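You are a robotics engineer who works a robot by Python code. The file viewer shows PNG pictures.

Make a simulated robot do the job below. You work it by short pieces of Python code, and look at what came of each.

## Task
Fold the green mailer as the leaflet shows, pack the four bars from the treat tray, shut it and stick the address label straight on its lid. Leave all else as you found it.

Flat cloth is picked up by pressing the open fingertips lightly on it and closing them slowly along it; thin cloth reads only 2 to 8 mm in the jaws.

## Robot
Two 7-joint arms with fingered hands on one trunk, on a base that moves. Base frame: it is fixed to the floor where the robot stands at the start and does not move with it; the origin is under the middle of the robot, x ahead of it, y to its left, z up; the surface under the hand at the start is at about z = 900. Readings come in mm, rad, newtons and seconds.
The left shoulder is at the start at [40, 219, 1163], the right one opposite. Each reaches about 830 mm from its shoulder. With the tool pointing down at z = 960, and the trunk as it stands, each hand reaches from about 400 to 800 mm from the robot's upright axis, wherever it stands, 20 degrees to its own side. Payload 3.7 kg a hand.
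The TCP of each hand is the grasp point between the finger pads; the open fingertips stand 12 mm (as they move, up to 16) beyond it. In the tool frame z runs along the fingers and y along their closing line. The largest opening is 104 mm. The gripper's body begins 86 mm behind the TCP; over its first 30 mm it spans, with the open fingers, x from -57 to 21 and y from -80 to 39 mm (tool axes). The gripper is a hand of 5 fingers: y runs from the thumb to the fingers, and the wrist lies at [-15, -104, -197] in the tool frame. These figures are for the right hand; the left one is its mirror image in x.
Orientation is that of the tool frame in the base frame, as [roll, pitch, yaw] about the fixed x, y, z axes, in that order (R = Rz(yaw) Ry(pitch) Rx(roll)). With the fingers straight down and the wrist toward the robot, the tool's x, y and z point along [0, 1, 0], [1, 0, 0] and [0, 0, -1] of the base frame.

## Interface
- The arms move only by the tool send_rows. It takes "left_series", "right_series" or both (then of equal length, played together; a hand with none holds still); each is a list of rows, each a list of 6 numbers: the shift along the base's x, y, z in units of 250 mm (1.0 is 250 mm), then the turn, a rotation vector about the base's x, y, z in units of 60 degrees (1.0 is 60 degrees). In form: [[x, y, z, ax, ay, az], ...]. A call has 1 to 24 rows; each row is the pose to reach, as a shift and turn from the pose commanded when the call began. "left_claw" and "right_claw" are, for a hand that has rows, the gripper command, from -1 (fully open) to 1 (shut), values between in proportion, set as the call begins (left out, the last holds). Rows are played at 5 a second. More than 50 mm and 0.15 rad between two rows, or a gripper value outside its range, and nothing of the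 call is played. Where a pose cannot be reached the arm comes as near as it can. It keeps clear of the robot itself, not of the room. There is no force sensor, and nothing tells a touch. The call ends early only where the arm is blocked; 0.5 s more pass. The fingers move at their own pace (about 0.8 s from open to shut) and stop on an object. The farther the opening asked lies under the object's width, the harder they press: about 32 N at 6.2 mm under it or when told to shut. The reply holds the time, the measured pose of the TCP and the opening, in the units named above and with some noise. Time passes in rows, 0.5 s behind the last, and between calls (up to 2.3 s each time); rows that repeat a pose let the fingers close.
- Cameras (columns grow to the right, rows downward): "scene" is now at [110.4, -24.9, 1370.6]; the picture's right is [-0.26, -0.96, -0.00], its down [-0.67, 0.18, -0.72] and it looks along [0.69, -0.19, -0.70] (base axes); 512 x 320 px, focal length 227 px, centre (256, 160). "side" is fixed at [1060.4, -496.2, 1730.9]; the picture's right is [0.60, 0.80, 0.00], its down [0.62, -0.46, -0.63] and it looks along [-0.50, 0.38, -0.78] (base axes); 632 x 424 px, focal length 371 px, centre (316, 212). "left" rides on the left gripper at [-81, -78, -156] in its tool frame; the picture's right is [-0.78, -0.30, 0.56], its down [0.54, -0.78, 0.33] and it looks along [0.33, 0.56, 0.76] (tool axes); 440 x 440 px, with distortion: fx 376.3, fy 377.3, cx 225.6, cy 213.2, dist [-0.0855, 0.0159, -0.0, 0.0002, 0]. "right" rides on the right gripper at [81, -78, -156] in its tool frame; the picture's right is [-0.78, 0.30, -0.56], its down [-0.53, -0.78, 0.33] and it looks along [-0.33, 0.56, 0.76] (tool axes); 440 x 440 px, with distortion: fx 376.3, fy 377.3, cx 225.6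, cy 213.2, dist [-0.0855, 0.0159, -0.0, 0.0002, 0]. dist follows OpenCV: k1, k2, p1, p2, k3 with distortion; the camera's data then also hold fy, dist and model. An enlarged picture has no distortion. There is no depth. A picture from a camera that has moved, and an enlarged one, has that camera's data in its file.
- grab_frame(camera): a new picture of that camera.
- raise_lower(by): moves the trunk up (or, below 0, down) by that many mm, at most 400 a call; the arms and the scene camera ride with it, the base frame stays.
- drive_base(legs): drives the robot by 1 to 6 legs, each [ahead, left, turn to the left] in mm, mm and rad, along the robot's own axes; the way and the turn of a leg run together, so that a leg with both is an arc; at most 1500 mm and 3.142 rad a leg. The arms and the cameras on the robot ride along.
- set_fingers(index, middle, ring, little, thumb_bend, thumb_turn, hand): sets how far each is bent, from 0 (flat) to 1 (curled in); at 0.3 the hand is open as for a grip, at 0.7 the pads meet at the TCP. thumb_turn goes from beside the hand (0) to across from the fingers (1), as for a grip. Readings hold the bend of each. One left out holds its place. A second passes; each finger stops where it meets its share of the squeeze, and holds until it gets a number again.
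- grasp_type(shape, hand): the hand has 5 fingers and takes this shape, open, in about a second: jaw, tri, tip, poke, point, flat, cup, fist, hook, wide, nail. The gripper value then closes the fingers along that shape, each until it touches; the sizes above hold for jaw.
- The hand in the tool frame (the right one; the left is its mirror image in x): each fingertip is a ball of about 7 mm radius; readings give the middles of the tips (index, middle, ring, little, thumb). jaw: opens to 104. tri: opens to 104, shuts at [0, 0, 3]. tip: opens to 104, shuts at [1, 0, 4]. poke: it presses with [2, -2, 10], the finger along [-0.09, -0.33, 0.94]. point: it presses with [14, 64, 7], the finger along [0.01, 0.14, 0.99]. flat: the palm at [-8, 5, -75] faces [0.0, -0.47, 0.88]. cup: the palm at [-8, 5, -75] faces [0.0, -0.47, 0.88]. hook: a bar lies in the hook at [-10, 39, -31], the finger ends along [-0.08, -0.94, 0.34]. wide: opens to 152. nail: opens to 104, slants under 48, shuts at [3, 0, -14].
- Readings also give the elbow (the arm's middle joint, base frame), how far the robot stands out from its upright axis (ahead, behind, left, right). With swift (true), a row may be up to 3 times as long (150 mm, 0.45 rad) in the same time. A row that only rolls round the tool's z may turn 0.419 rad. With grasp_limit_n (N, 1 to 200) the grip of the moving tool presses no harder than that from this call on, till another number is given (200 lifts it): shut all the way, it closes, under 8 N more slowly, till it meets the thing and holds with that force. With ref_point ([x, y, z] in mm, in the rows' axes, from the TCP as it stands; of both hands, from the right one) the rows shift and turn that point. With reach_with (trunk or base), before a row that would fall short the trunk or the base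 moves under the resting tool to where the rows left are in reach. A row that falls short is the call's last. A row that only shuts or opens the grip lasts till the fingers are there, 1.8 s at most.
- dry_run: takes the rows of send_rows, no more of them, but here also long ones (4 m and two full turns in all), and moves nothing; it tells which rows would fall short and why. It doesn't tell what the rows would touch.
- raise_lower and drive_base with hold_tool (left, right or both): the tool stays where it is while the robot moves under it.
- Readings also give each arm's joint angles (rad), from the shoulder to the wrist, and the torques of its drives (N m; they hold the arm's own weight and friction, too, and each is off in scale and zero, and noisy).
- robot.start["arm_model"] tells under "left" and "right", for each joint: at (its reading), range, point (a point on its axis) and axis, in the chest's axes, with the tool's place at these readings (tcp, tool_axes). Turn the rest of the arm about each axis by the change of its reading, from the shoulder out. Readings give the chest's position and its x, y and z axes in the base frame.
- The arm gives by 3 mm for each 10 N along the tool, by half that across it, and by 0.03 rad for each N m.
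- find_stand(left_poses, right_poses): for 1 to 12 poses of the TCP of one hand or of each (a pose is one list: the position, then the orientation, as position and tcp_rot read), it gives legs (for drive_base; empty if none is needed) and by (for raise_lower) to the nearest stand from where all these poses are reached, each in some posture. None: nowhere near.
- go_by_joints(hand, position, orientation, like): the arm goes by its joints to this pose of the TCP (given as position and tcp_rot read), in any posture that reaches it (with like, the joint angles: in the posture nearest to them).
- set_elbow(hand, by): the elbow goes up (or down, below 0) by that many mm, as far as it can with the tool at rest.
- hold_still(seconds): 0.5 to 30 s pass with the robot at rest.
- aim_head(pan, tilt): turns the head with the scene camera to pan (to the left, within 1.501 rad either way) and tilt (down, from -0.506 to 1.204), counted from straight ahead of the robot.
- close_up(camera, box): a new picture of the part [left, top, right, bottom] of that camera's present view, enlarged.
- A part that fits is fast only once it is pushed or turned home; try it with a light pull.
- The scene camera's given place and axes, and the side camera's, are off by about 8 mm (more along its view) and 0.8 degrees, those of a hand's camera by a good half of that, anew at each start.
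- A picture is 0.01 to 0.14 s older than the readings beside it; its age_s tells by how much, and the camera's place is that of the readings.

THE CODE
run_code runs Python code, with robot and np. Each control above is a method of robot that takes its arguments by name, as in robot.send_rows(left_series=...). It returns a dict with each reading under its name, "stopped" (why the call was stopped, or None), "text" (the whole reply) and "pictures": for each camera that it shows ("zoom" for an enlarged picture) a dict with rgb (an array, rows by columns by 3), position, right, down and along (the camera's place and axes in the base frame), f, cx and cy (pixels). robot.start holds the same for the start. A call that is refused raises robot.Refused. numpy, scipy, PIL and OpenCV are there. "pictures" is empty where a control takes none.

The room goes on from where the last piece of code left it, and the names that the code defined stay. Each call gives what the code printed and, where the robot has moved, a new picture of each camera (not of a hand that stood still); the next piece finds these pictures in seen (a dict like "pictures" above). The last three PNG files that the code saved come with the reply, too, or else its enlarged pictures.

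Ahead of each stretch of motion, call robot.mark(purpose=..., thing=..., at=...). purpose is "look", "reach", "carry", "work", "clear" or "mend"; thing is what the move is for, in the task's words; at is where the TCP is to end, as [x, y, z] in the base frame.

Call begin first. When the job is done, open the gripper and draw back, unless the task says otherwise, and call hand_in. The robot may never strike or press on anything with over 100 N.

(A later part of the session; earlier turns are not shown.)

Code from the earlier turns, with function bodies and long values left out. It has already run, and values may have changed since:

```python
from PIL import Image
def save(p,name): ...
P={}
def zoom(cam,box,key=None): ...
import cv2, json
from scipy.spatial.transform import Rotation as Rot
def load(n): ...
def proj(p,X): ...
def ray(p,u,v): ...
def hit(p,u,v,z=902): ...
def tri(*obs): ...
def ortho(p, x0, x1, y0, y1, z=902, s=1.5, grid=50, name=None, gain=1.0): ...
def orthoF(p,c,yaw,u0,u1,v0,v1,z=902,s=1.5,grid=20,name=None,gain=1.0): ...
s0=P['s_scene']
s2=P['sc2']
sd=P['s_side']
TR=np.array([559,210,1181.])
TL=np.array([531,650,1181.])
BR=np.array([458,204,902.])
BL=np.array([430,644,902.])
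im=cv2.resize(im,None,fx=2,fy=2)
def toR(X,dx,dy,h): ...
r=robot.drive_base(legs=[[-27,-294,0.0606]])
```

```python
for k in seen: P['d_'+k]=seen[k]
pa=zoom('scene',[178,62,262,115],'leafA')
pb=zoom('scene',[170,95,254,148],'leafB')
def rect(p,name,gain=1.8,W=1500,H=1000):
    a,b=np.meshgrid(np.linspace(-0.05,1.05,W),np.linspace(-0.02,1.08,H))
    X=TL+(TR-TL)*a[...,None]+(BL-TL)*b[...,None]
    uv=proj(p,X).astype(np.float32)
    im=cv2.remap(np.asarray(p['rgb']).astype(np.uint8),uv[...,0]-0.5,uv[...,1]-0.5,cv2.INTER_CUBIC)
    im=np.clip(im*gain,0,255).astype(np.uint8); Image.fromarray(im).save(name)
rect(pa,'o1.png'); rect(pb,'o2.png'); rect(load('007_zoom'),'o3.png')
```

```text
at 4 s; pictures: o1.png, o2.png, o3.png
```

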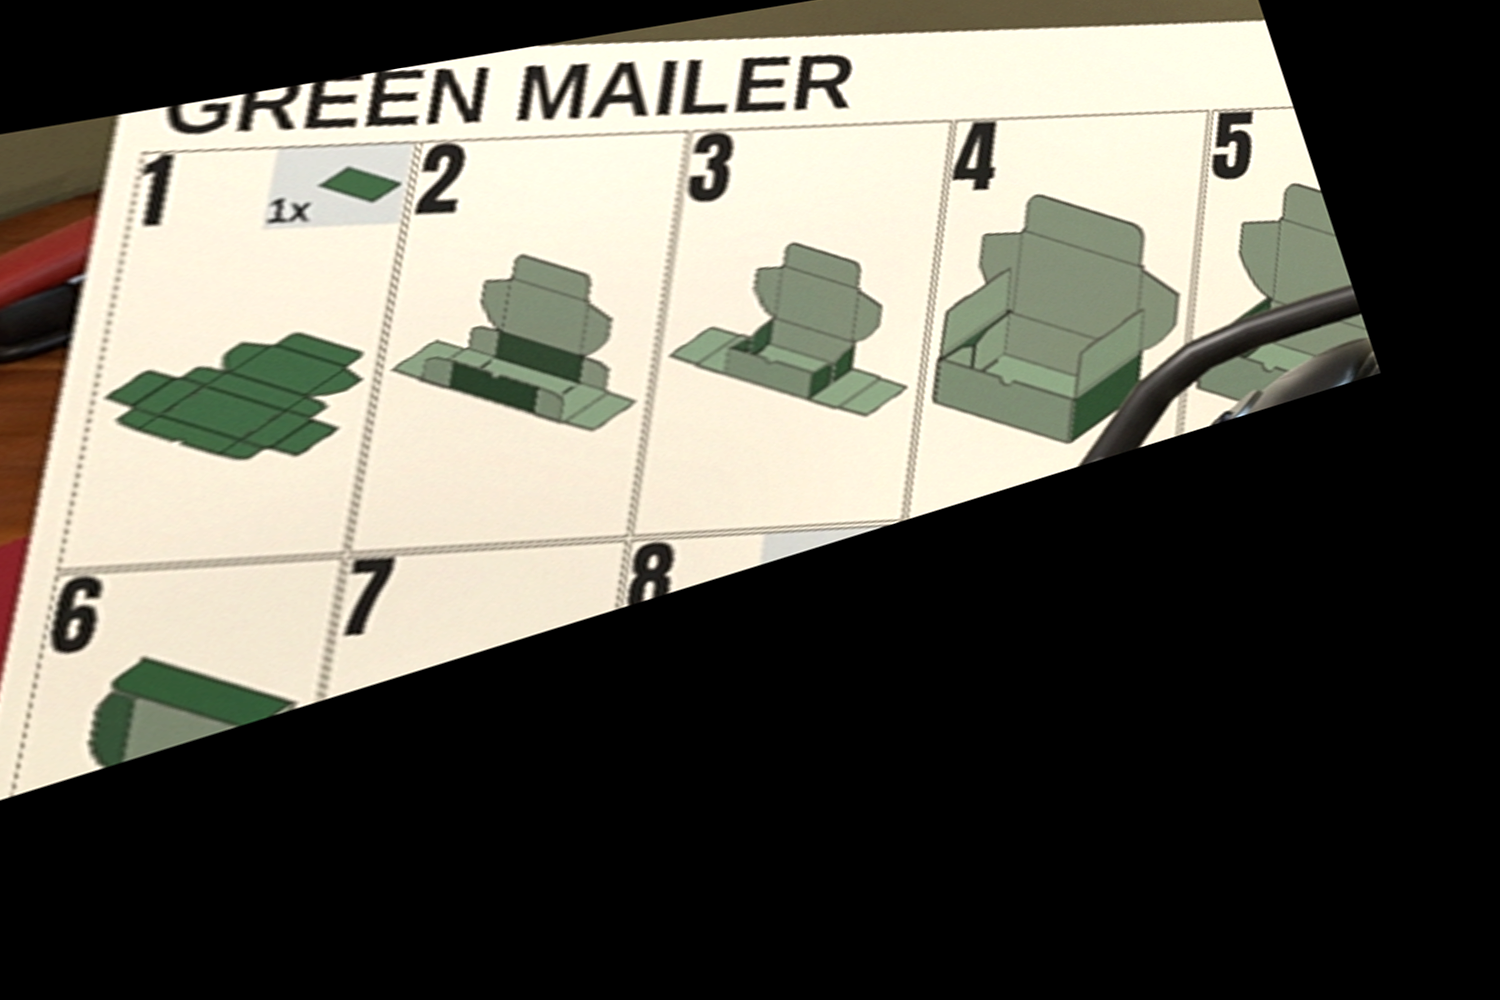

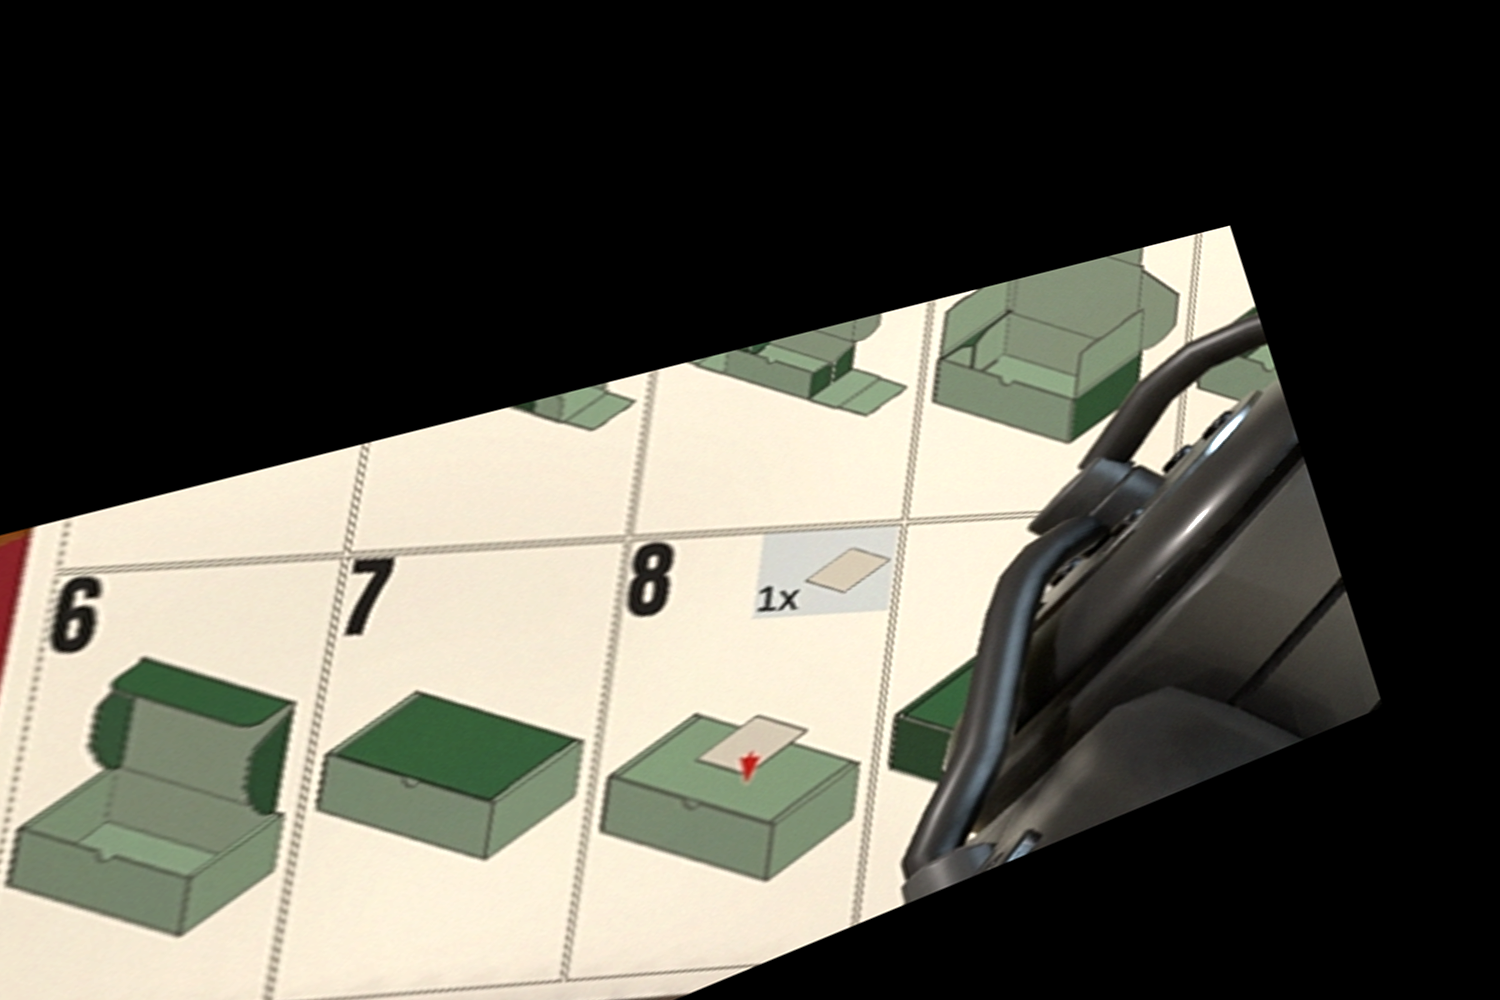

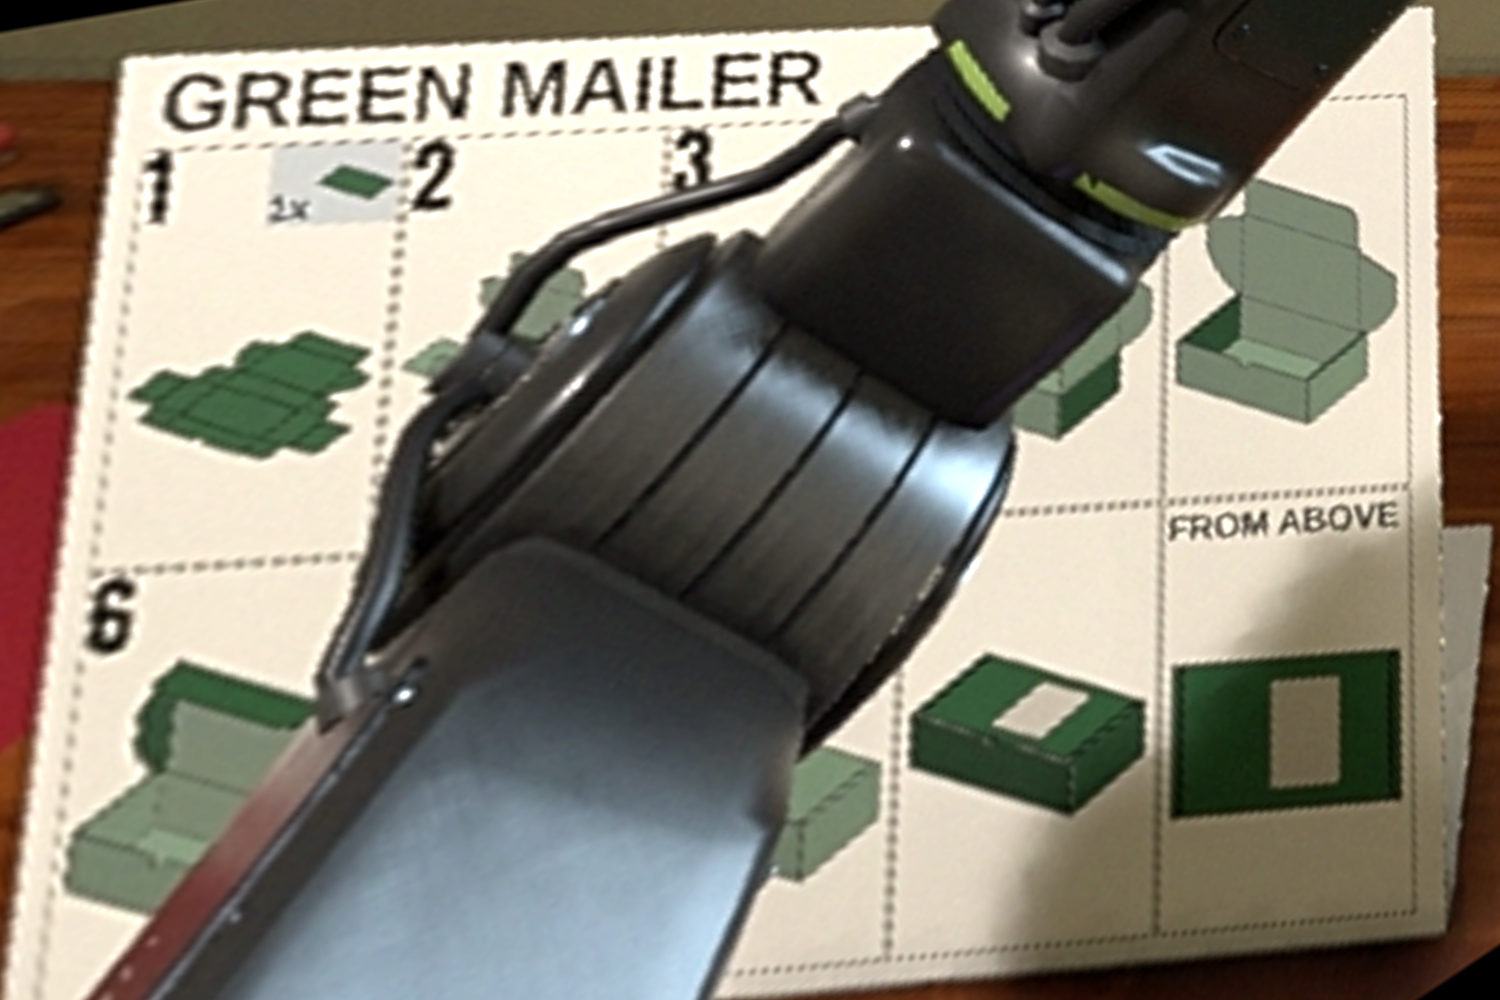

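```python
robot.mark(purpose='look',thing='green mailer',at=[551,-153,1146])
r=robot.aim_head(pan=0.0,tilt=0.78)
ST=r
sc=r['pictures']['scene']; P['sc3']=sc
print({k:v for k,v in sc.items() if k!='rgb'})
YAW=np.radians(3.7); C0=np.array([524.,-258.])
orthoF(sc,C0,YAW,-190,420,-320,320,s=1.5,name='o1.png',gain=1.4)
orthoF(P['d_left'],C0,YAW,-190,420,-320,320,s=1.5,name='o2.png',gain=1.6)
orthoF(P['d_right'],C0,YAW,-190,420,-320,320,s=1.5,name='o3.png',gain=1.2);
```

```text
Traceback (most recent call last):
  File "code12", line 4, in <module>
    sc=r['pictures']['scene']; P['sc3']=sc
       ~~~~~~~~~~~~~^^^^^^^^^
KeyError: 'scene'
at 6 s; pictures: scene, side
```

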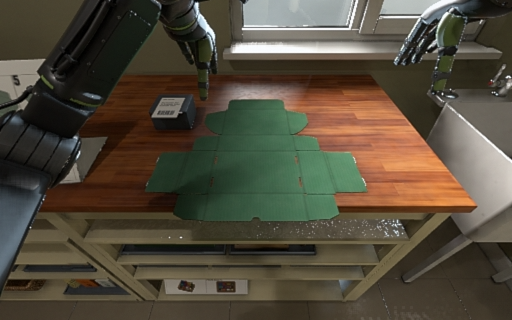

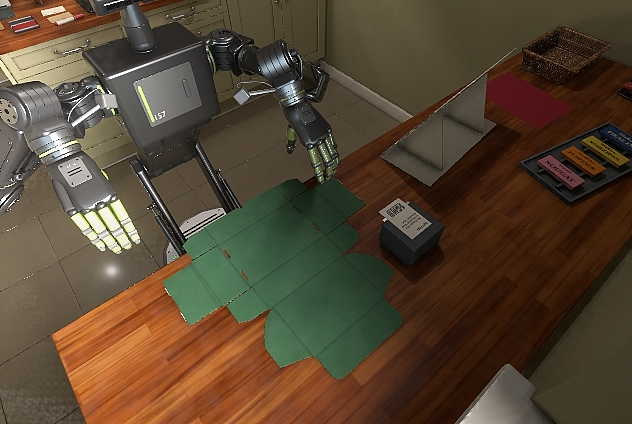

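```python
sc=zoom('scene',[136,88,376,238],'sc3z'); P['sc3']=seen['scene']
print({k:v for k,v in sc.items() if k!='rgb'})
YAW=np.radians(3.7); C0=np.array([524.,-258.])
orthoF(sc,C0,YAW,-190,420,-320,320,s=1.5,name='o1.png',gain=1.4)
orthoF(P['d_left'],C0,YAW,-190,420,-320,320,s=1.5,name='o2.png',gain=1.6)
orthoF(P['d_right'],C0,YAW,-190,420,-320,320,s=1.5,name='o3.png',gain=1.2);
```

```text
{'position': array([  95.1, -287.5, 1369.5]), 'right': array([ 6.710e-02, -9.977e-01, -9.000e-04]), 'down': array([-0.7027, -0.0466, -0.7099]), 'along': array([ 0.7083,  0.0483, -0.7043]), 'f': 484.0, 'cx': 256.0, 'cy': 153.6, 'age_s': 0.111}
at 6 s; pictures: o1.png, o2.png, o3.png
```

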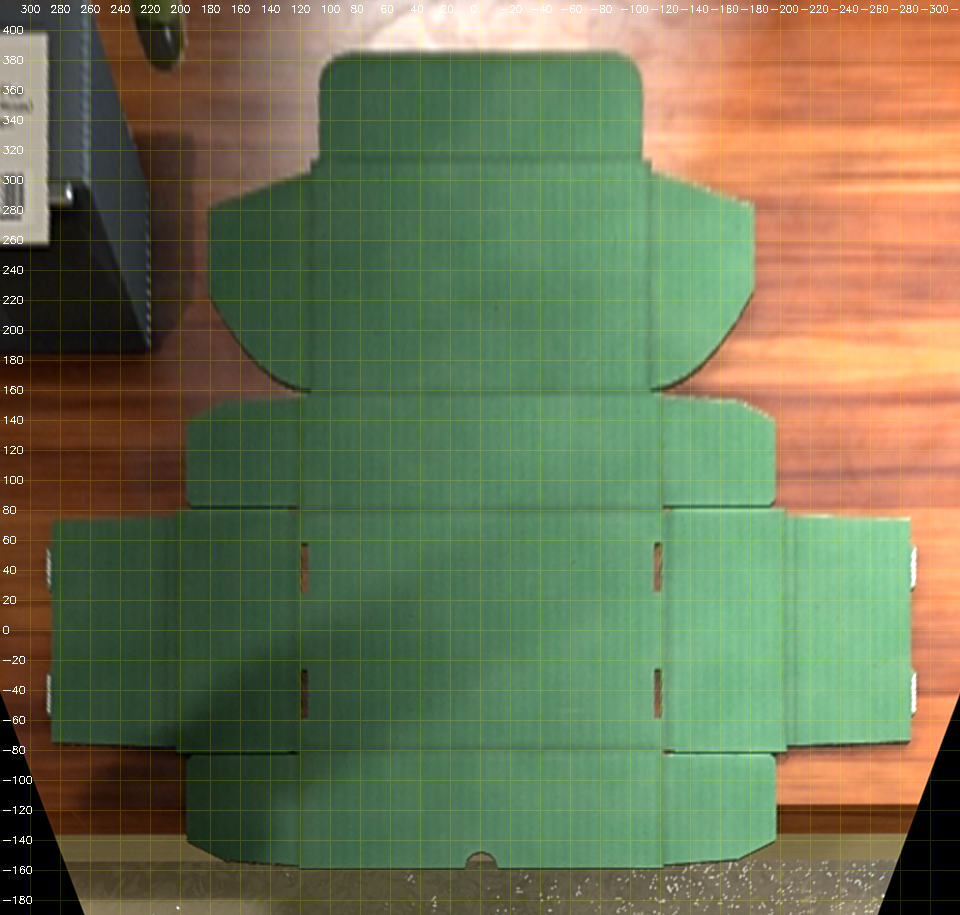

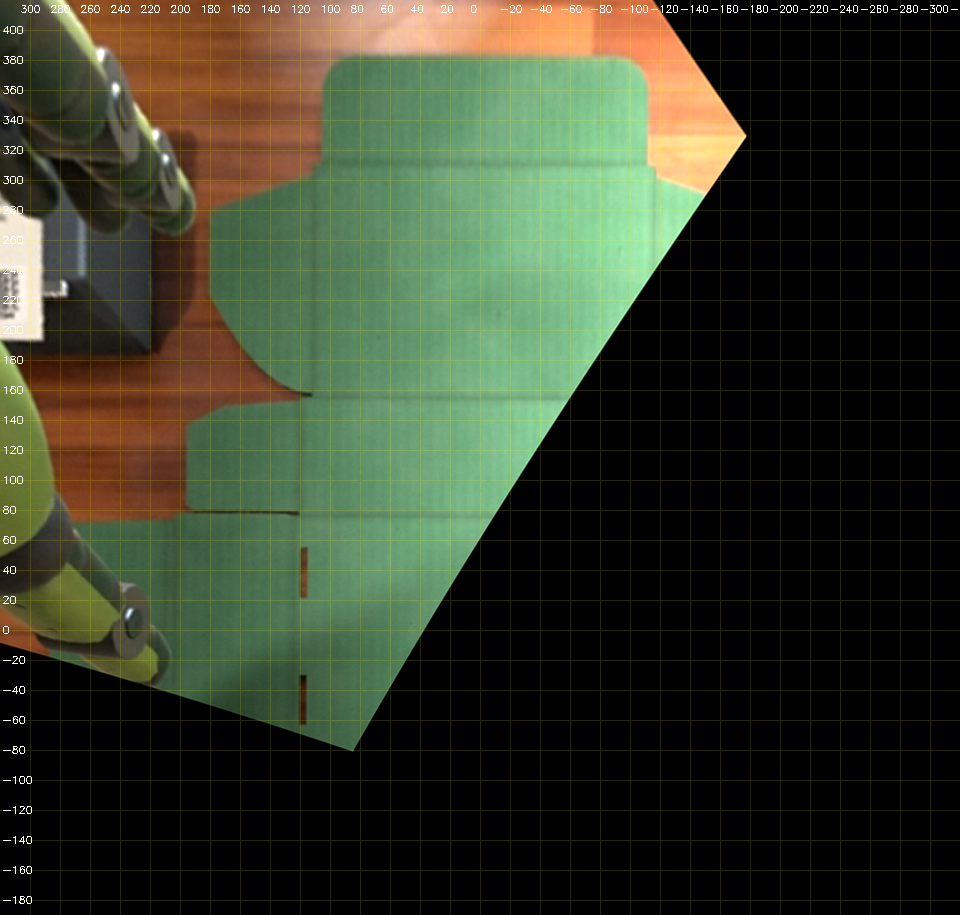

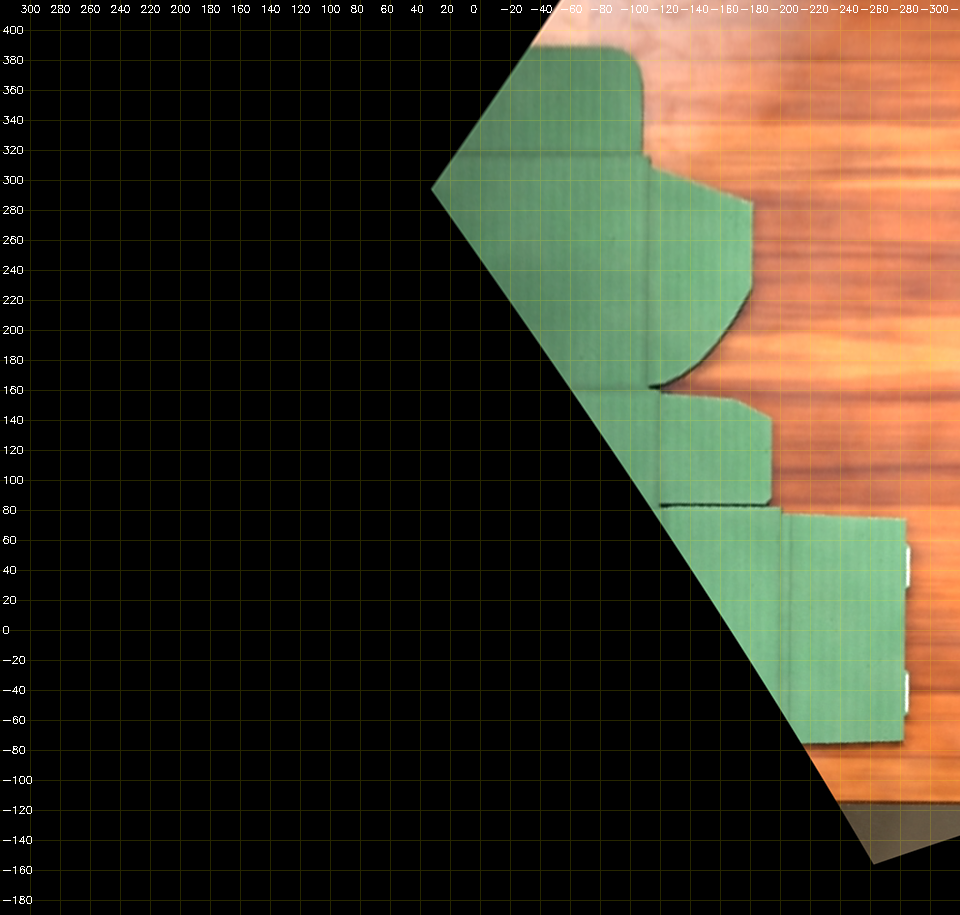

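```python
def pose(st,h):
    return np.array(st[h+'_position'],float),Rot.from_euler('xyz',st[h+'_tcp_rot']).as_matrix()
a=zoom('scene',[385,0,512,105],'h1'); b=zoom('side',[10,90,170,260],'h2'); c=zoom('side',[230,30,350,190],'h3')
def draw_pts(p,pts,name,sc=2,gain=1.5):
    im=np.clip(cv2.resize(np.asarray(p['rgb']).astype(np.uint8),None,fx=sc,fy=sc,interpolation=cv2.INTER_CUBIC)*gain,0,255).astype(np.uint8)
    for X in pts:
        q=proj(p,X)*sc; cv2.circle(im,(int(q[0]),int(q[1])),3,(255,0,0),-1)
    Image.fromarray(im).save(name)
pr,Rr=pose(ST,'right'); pl,Rl=pose(ST,'left')
tipsR=[pr+Rr@np.array(t) for t in ST['right_fingertips']]+[pr,pr+Rr@np.array([-15,-104,-197]),pr+Rr@np.array([81,-78,-156])]
tipsL=[pl+Rl@np.array(t) for t in ST['left_fingertips']]+[pl,pl+Rl@np.array([15,-104,-197]),pl+Rl@np.array([-81,-78,-156])]
draw_pts(a,tipsR,'o1.png'); draw_pts(b,tipsR,'o2.png',gain=1.1); draw_pts(c,tipsL,'o3.png')
```

```text
at 6 s; pictures: o1.png, o2.png, o3.png
```

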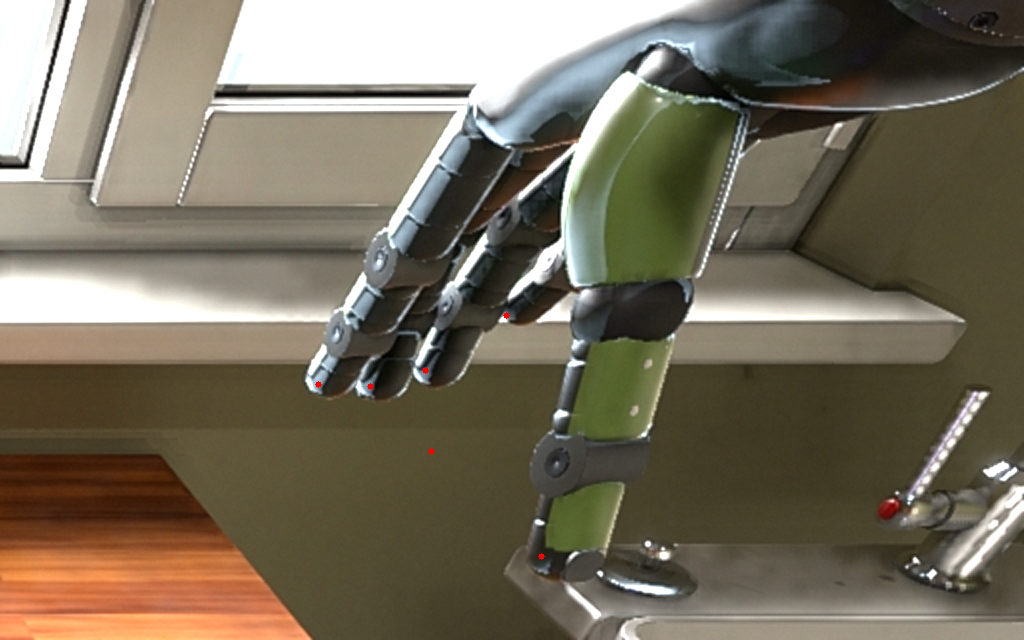

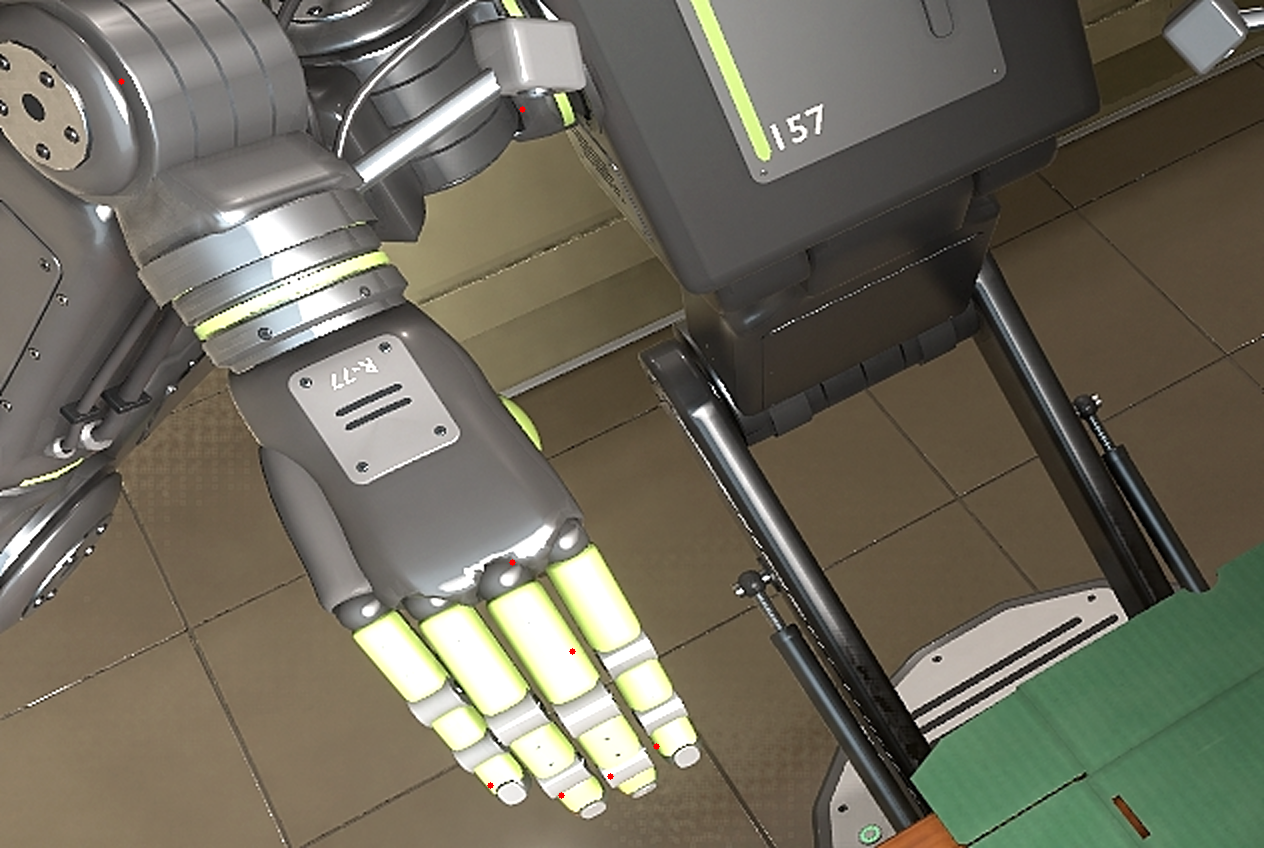

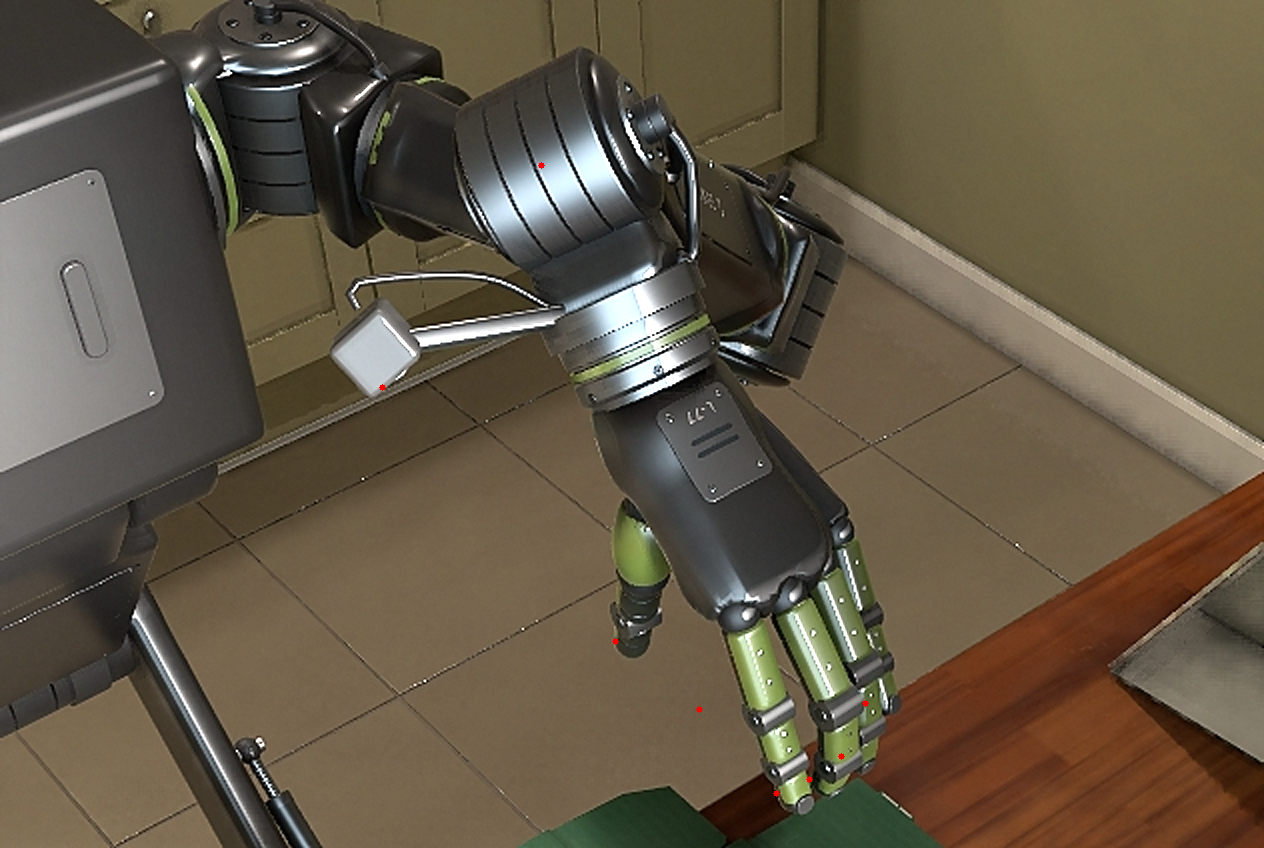

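```python
from scipy.optimize import least_squares
def M2W(q,c=None,yaw=None,z0=0):
    c=C0 if c is None else c; yaw=YAW if yaw is None else yaw
    q=np.asarray(q,float); R=Rot.from_euler('z',yaw).as_matrix()
    return q@R.T+np.array([c[0],c[1],z0])
def corr(p,x):
    q=dict(p); A=np.array([p['right'],p['down'],p['along']],float).T
    U,_,Vt=np.linalg.svd(A); A=U@Vt
    q['position']=np.array(p['position'])+A@x[:3]
    B=A@Rot.from_rotvec(x[3:6]).as_matrix()
    q['right'],q['down'],q['along']=B.T
    return q
feat=np.array([[0,0],[-74,286],[74,286],[-74,-286],[74,-286],[312,112],[312,-112],[-158,120],[-158,-120]],float)
f3=np.c_[feat,np.full(len(feat),902.)]
uv_side=proj(P['siz'],M2W(f3*[0.998,0.998,1],c=[529,-248],yaw=np.radians(3.4)))
uv_sc=proj(P['sc3z'],M2W(f3*[1.003,1.002,1],c=[524.3,-258.5],yaw=np.radians(3.72)))
obsS=[(P['h2'],tipsR[i],np.array(u)/2) for i,u in zip(range(4),[(678,744),(634,777),(583,795),(505,781)])]+[(P['h3'],tipsL[i],np.array(u)/2) for i,u in [(0,(795,797)),(4,(631,641)),(1,(831,782)),(2,(861,758))]]
obsC=[(P['h1'],tipsR[i],np.array(u)/2) for i,u in zip(range(5),[(331,375),(383,376),(440,364),(526,302),(565,546)])]
def res(x):
    xs,xc,m=x[:6],x[6:12],x[12:]
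    W=M2W(f3+[0,0,m[3]],c=C0+m[:2],yaw=YAW+m[2]); out=[]
    out+=list(((proj(corr(P['siz'],xs),W)-uv_side)/0.8).ravel())
    out+=list(((proj(corr(P['sc3z'],xc),W)-uv_sc)/0.8).ravel())
    for p,X,u in obsS: out+=list((proj(corr(p,xs),X)-u)/3)
    for p,X,u in obsC: out+=list((proj(corr(p,xc),X)-u)/3)
    out+=list(xs[:3]/6)+list(xs[3:]/0.01)+list(xc[:3]/6)+list(xc[3:]/0.01)+[m[0]/2.5,m[1]/2.5,m[2]/0.01,m[3]/3]
    return np.array(out)
sol=least_squares(res,np.zeros(16)); print(sol.x.round(4),np.abs(sol.fun).max(),sol.cost)
XS,XC=sol.x[:6],sol.x[6:12]
h1,h2=corr(P['h1'],XC),corr(P['h2'],XS)
for n,u1,u2 in [('iMCP',(490,112),(567,545)),('iPIP',(408,262),(627,655)),('iDIP',(360,333),(659,713)),('itip',(331,375),(678,744))]:
    X,e=tri((h1,u1[0]/2,u1[1]/2),(h2,u2[0]/2,u2[1]/2)); print(n,(Rr.T@(X-pr)).round(),e)
def onplane(p,u,v,p0,n):
    o,d=ray(p,u,v); return o+d*((p0-o)@n)/(d@n)
for n,u,x in [('tCMC',(665,75),3),('tMCP',(630,310),1),('tIP',(590,462),0),('ttip',(565,546),0)]:
    print(n,(Rr.T@(onplane(h1,u[0]/2,u[1]/2,pr+Rr[:,0]*x,Rr[:,0])-pr)).round())
```

```text
[-2.8185e+00 -8.5550e-01  4.7110e-01 -7.0000e-04 -5.9000e-03 -3.0000e-03
 -3.1199e+00  1.5587e+00  1.8867e+00 -4.0000e-04 -1.1000e-03  8.0000e-04
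 -8.8640e-01  3.3673e+00  1.0000e-04 -1.4968e+00] 1.3469222440500326 4.294560031243413
iMCP [ 12.  30. -77.] [0.2, 0.2]
iPIP [  8.  44. -34.] [0.8, 0.8]
iDIP [  7.  54. -11.] [0.3, 0.3]
itip [ 7. 58.  3.] [0.3, 0.3]
tCMC [  3. -14. -94.]
tMCP [  1. -40. -50.]
tIP [ -0. -53. -18.]
ttip [ -0. -61.   1.]
at 6 s; pictures: none, as the robot has not moved
```

```python
lib = r'''
import numpy as np, cv2
from scipy.spatial.transform import Rotation as Rot, Slerp
from scipy.optimize import least_squares
from PIL import Image
rad=np.radians
def unit(a):
    a=np.asarray(a,float); return a/np.linalg.norm(a)
def RV(axis,deg): return Rot.from_rotvec(unit(axis)*rad(deg)).as_matrix()
AM=robot.start['arm_model']
def fk(h,q):
    m=AM[h]; R=np.eye(3); t=np.zeros(3); pts=[]
    for i in range(7):
        p=np.array(m['point'][i]); a=unit(m['axis'][i]); pts.append(R@p+t)
        Ri=Rot.from_rotvec(a*(q[i]-m['at'][i])).as_matrix()
        t=t+R@(p-Ri@p); R=R@Ri
    return R@np.array(m['tcp'])+t, R@np.array(m['tool_axes']).T, np.array(pts)
def ik(h,p,R,q0,chest,wq=3.0):
    cp,cR=chest; pl=cR.T@(p-cp); Rl=cR.T@R
    rg=np.array(AM[h]['range']); lo,hi=rg[:,0]+0.04,rg[:,1]-0.04
    q0=np.clip(q0,lo+1e-3,hi-1e-3); mid=(lo+hi)/2; half=(hi-lo)/2
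    def f(q):
        a,B,_=fk(h,q)
        return np.r_[a-pl,Rot.from_matrix(B@Rl.T).as_rotvec()*200,(q-q0)*wq*0.3,0.6*((q-mid)/half)**5]
    s=least_squares(f,q0,bounds=(lo,hi),max_nfev=40)
    a,B,pts=fk(h,s.x)
    return s.x,np.linalg.norm(s.fun[:3]),np.linalg.norm(s.fun[3:6])/200,pts@cR.T+cp
def chest_of(st): return np.array(st['chest position'],float),np.array(st['chest axes'],float).T
# ---- hand model (right hand, tool frame)
MCP=np.array([[12,30,-77],[-9,33,-81],[-29,30,-80],[-48,23,-82]],float)
FL=np.array([[45,25,15],[49,27,15],[46,26,15],[38,21,14]],float)
def finger(m,L,tip,sgn=1):
    d=tip-m; D=np.linalg.norm(d)
    def shape(c):
        an=np.array([0,c,c*1.7]); return np.cumsum(np.c_[L*np.cos(an),L*np.sin(an)],0)
    cs=np.linspace(0,1.7,120); ds=np.array([np.linalg.norm(shape(c)[-1]) for c in cs])
    P2=shape(cs[np.argmin(abs(ds-D))]); P2=P2*D/np.linalg.norm(P2[-1])
    e1=unit(P2[-1]); e2=np.array([-e1[1],e1[0]])
    E1=d/D; E2=unit(np.cross([1,0,0],E1))*sgn
    return np.array([m]+[m+E1*(p@e1)+E2*(p@e2) for p in P2])
def hand_spheres(h,tips):
    tips=np.array(tips,float).copy()
    if h=='left': tips[:,0]*=-1
    S=[];N=[]
    def cap(a,b,r1,r2,n,name):
        for t in np.linspace(0,1,n): S.append(np.r_[np.array(a)*(1-t)+np.array(b)*t,r1*(1-t)+r2*t]); N.append(name)
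    for i,nm in enumerate(['idx','mid','ring','lit']):
        J=finger(MCP[i],FL[i],tips[i])
        cap(J[0],J[1],10,9.5,6,nm); cap(J[1],J[2],9.5,8.5,4,nm); cap(J[2],(J[2]+J[3])/2,8.5,7.5,2,nm); cap(J[3],J[3],7,7,1,nm+'T')
        cap(MCP[i]*[0.93,1,1]+[0,-6,-3],[-15+(MCP[i][0]+18)*0.6,-36,-113],13,17,7,'palm')
    J=finger(np.array([3,-14,-94.]),np.array([51,34,21.]),tips[4],-1)
    cap(J[0],J[1],16,14,6,'th'); cap(J[1],J[2],11,10,5,'th'); cap(J[2],(J[2]+J[3])/2,10,8,2,'th'); cap(J[3],J[3],7.5,7.5,1,'thT')
    cap([-15,-56,-133],[-15,-80,-165],34,38,3,'flange'); cap([-15,-104,-197],[-15,-104,-197],55,55,1,'wrist')
    cap([85,-86,-167],[85,-86,-167],22,22,1,'cam'); cap([20,-78,-160],[70,-85,-167],6,6,4,'cam')
    S=np.array(S)
    if h=='left': S[:,0]*=-1
    return S,N
def place(S,p,R): return np.c_[S[:,:3]@R.T+p,S[:,3]]
# ---- mailer model in its own frame (u ahead, v left, z up from the table)
TH=3.0
def mailer(a):
    g=lambda k:a.get(k,0); out={}
    def H(T,p,ax,deg):
        R=RV(ax,deg); p=np.array(p,float); return (T[0]@R,T[0]@(p-R@p)+T[1])
    def add(n,T,poly):
        q=np.c_[np.array(poly,float),np.full(len(poly),TH/2)]; out[n]=q@T[0].T+T[1]
    I=(np.eye(3),np.zeros(3)); z=TH/2
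    add('base',I,[[-79.5,-123.5],[79.5,-123.5],[79.5,123.5],[-79.5,123.5]])
    for n,e in [('F',-1),('B',1)]:
        T=H(I,[e*79.5,0,z],[0,-e,0],g(n)); add(n,T,[[e*79.5,-120.5],[e*158,-120.5],[e*158,120.5],[e*79.5,120.5]])
        for m,s in [('L',1),('R',-1)]:
            Te=H(T,[0,s*120.5,z],[s,0,0],g('e'+n+m)); add('e'+n+m,Te,[[e*82.5,s*120.5],[e*156,s*120.5],[e*152,s*171],[e*140,s*196],[e*82.5,s*196]])
        if n=='B':
            Tl=H(T,[158,0,z],[0,-1,0],g('lid')); add('lid',Tl,[[158,-112.5],[312,-112.5],[312,112.5],[158,112.5]])
            Tt=H(Tl,[312,0,z],[0,-1,0],g('tuck')); add('tuck',Tt,[[312,-108],[370,-108],[385,-93],[385,93],[370,108],[312,108]])
            for m,s in [('L',1),('R',-1)]:
                Tf=H(Tl,[0,s*112.5,z],[s,0,0],g('f'+m)); add('f'+m,Tf,[[160,s*112.5],[306,s*112.5],[282,s*182],[224,s*182],[195,s*164],[172,s*142],[162,s*124]])
    for m,s in [('L',1),('R',-1)]:
        T=H(I,[0,s*123.5,z],[s,0,0],g('o'+m)); add('o'+m,T,[[-81,s*123.5],[81,s*123.5],[81,s*202],[-81,s*202]])
        T=H(T,[0,s*202,z],[s,0,0],g('i'+m)/2); add('s'+m,T,[[-77,s*202],[77,s*202],[77,s*208.5],[-77,s*208.5]])
        T=H(T,[0,s*208.5,z],[s,0,0],g('i'+m)/2); add('i'+m,T,[[-76.5,s*208.5],[76.5,s*208.5],[73.5,s*285.5],[-73.5,s*285.5]])
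    return out
def pdist(X,poly):
    n=unit(np.cross(poly[1]-poly[0],poly[2]-poly[1])); d=(X-poly[0])@n; ins=np.ones(len(X),bool); best=np.full(len(X),1e9)
    for i in range(len(poly)):
        a,b=poly[i],poly[(i+1)%len(poly)]; e=b-a
        ins&=(np.cross(e,X-a)@n>=0); t=np.clip((X-a)@e/(e@e),0,1)
        best=np.minimum(best,np.linalg.norm(X-a-t[:,None]*e,axis=1))
    return np.where(ins,abs(d),best)
def clear(S,N,pan,lim=8,edge=-114):
    out=[]
    for k,poly in pan.items():
        d=pdist(S[:,:3],poly)-S[:,3]-TH/2; i=d.argmin()
        if d[i]<lim: out.append('%s:%s %.0f'%(k,N[i],d[i]))
    dz=np.where(S[:,0]>edge,S[:,2],np.hypot(S[:,0]-edge,np.maximum(S[:,2],0)))-S[:,3]; i=dz.argmin()
    if dz[i]<lim: out.append('table:%s %.0f'%(N[i],dz[i]))
    return out
def hh(S1,S2):
    d=np.linalg.norm(S1[:,None,:3]-S2[None,:,:3],axis=2)-S1[:,None,3]-S2[None,:,3]; return d.min()
def sketch(items,name,s=0.75,W=520,Hh=420):
    rows=[]
    for pan,hands in items:
        ims=[]
        for view in range(3):
            im=np.full((Hh,W,3),255,np.uint8)
            f=[lambda X:(W/2-X[1]*s,Hh*0.6-X[0]*s),lambda X:(W/2-X[1]*s,Hh*0.8-X[2]*s),lambda X:(W/2+X[0]*s,Hh*0.8-X[2]*s)][view]
            if view: cv2.line(im,(0 if view==1 else int(W/2-114*s),int(Hh*0.8)),(W,int(Hh*0.8)),(150,90,40),1)
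            for S,col in hands:
                for x in S: cv2.circle(im,tuple(int(v) for v in f(x)),max(1,int(x[3]*s)),col,1)
            for poly in pan.values(): cv2.polylines(im,[np.array([f(x) for x in poly]).astype(np.int32)],True,(0,130,0),2)
            ims.append(im)
        rows.append(np.hstack(ims))
    Image.fromarray(np.vstack(rows)).save(name)
'''
exec(lib)
for h in ['left','right']:
    cp,cR=chest_of(ST); p,R,pts=fk(h,ST[h+'_joint angles']); print(h,(cR@p+cp).round(1),ST[h+'_position'],(cR@pts[3]+cp).round(),ST[h+'_elbow'])
    print((cR@R).round(2),pose(ST,h)[1].round(2))
S,N=hand_spheres('right',ST['right_fingertips'])
def overlay(p,Ss,name=None,sc=2,gain=1.3,pan=None):
    im=np.clip(cv2.resize(np.asarray(p['rgb']).astype(np.uint8),None,fx=sc,fy=sc,interpolation=cv2.INTER_CUBIC)*gain,0,255).astype(np.uint8)
    for S in Ss:
        for x in S:
            q=proj(p,x[:3])*sc; r_=x[3]*p['f']/((x[:3]-p['position'])@p['along'])*sc
            if 0<r_<500: cv2.circle(im,(int(q[0]),int(q[1])),int(r_),(255,0,0),1)
    if pan:
        for poly in pan:
            pts=np.concatenate([np.linspace(poly[i],poly[(i+1)%len(poly)],8) for i in range(len(poly))])
            cv2.polylines(im,[(proj(p,pts)*sc*16).astype(np.int32)],True,(255,255,0),1,cv2.LINE_AA,4)
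    if name: Image.fromarray(im).save(name)
    return im
overlay(h2,[place(S,pr,Rr)],'o1.png',gain=1); overlay(h1,[place(S,pr,Rr)],'o2.png')
Sl,Nl=hand_spheres('left',ST['left_fingertips']); overlay(corr(P['h3'],XS),[place(Sl,pl,Rl)],'o3.png');
```

```text
left [ 548.  -152.7 1147.9] [549.7, -152.9, 1146.4] [ 307.   36. 1158.] [306.8, 39.2, 1158.3]
[[-0.07  1.    0.  ]
 [ 1.    0.07  0.  ]
 [ 0.   -0.   -1.  ]] [[-0.07  1.   -0.  ]
 [ 1.    0.07  0.  ]
 [ 0.   -0.   -1.  ]]
right [ 505.1 -541.5 1196.1] [507.2, -542.7, 1193.5] [ 270. -726. 1188.] [268.4, -726.2, 1186.9]
[[-0.07  1.   -0.  ]
 [ 1.    0.07  0.  ]
 [ 0.   -0.   -1.  ]] [[-0.07  1.   -0.  ]
 [ 1.    0.07  0.  ]
 [ 0.   -0.   -1.  ]]
at 6 s; pictures: o1.png, o2.png, o3.png
```

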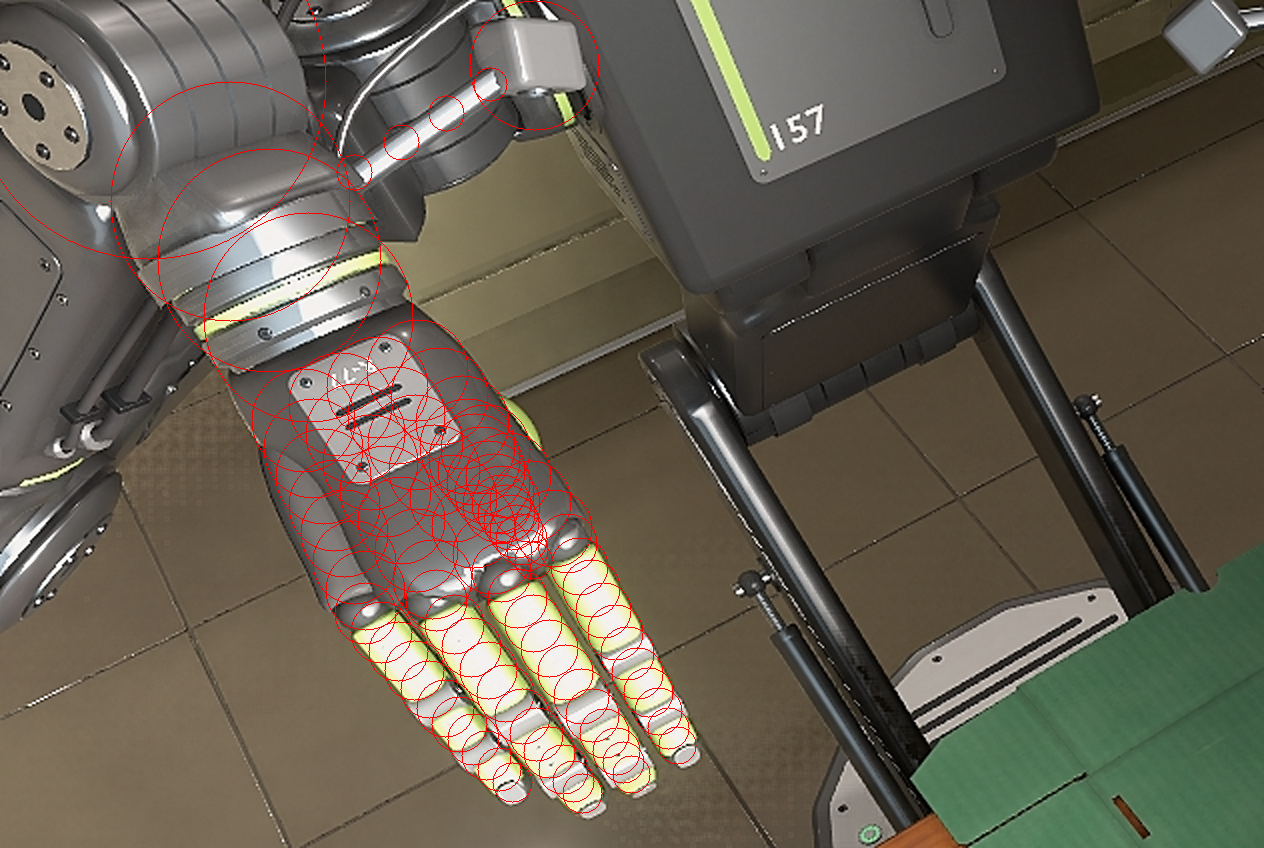

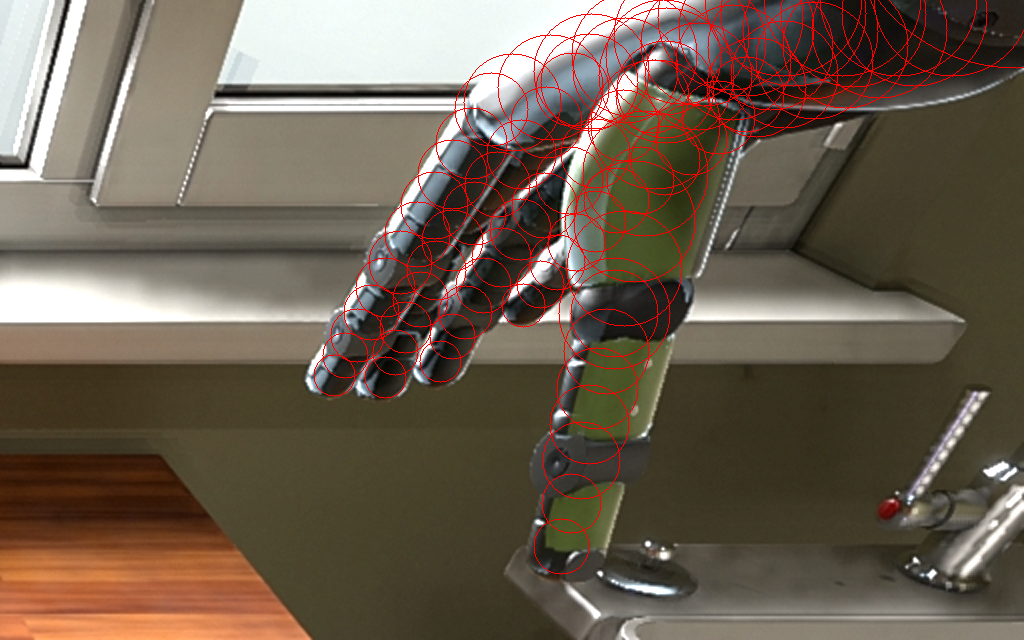

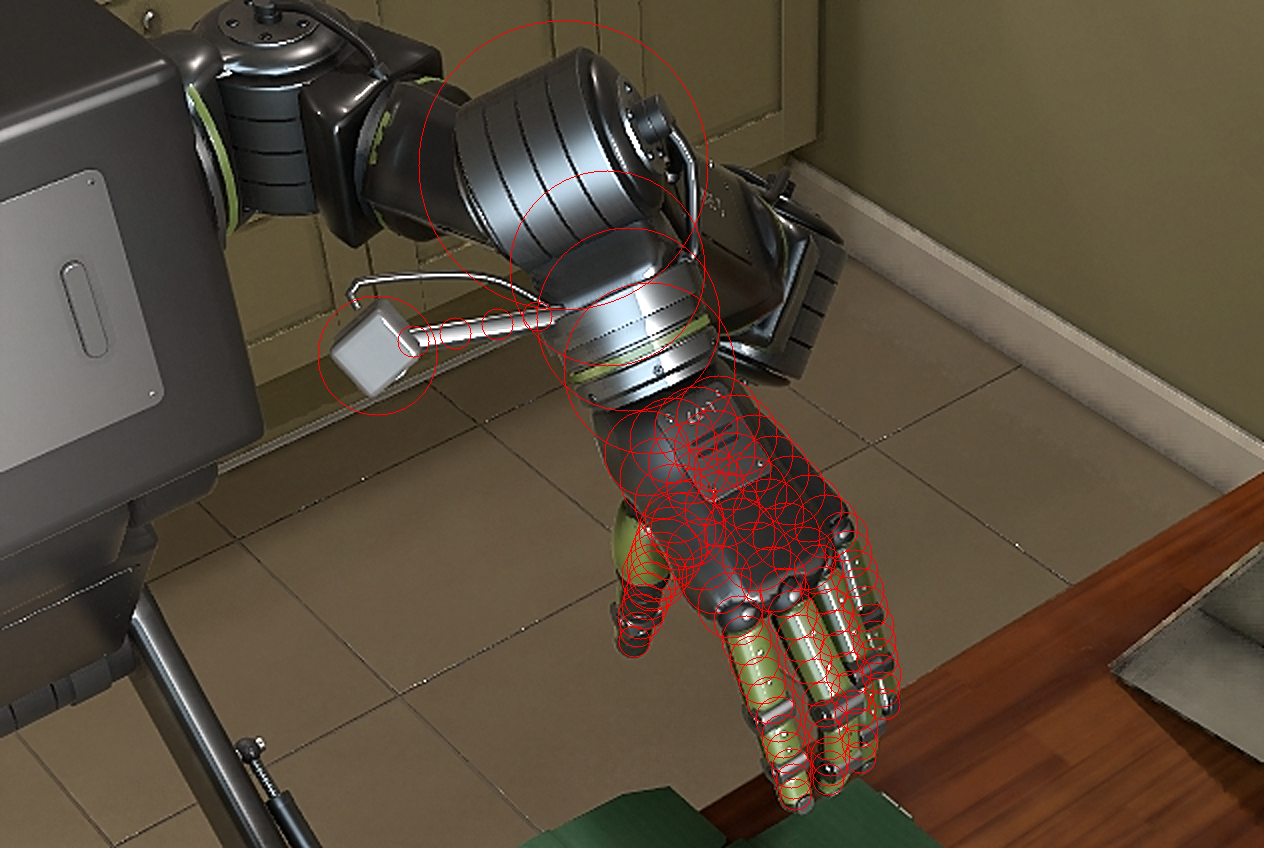

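```python
robot.mark(purpose='reach',thing='green mailer',at=[550,-153,1146])
r=robot.grasp_type(shape='flat',hand='left')
r=robot.grasp_type(shape='flat',hand='right')
ST=r
for k in ['left_fingertips','right_fingertips','left_bend','right_bend','left_position','right_position','left_grip_width']: print(k,r[k])
a=zoom('scene',[370,0,512,105],'h1f'); b=zoom('side',[10,90,190,290],'h2f')
pr,Rr=pose(ST,'right'); S,N=hand_spheres('right',ST['right_fingertips'])
overlay(corr(b,XS),[place(S,pr,Rr)],'o1.png',gain=1); overlay(corr(a,XC),[place(S,pr,Rr)],'o2.png');
```

```text
left_fingertips [[-10.7, 93.3, -20.1], [10.2, 106.0, -20.2], [33.2, 97.8, -24.5], [54.0, 72.8, -32.7], [-39.9, 56.8, -46.3]]
right_fingertips [[10.6, 92.3, -20.3], [-11.0, 104.0, -17.2], [-32.4, 93.8, -20.4], [-52.4, 70.8, -30.7], [48.9, 51.3, -44.0]]
left_bend [0.01, 0.0, 0.0, 0.03, 0.32, 0.0]
right_bend [0.02, 0.01, 0.03, 0.06, 0.34, 0.19]
left_position [549.8, -152.9, 1146.3]
right_position [507.2, -542.7, 1193.5]
left_grip_width 0.1
at 8 s; pictures: scene, right, left, side, o1.png, o2.png
```

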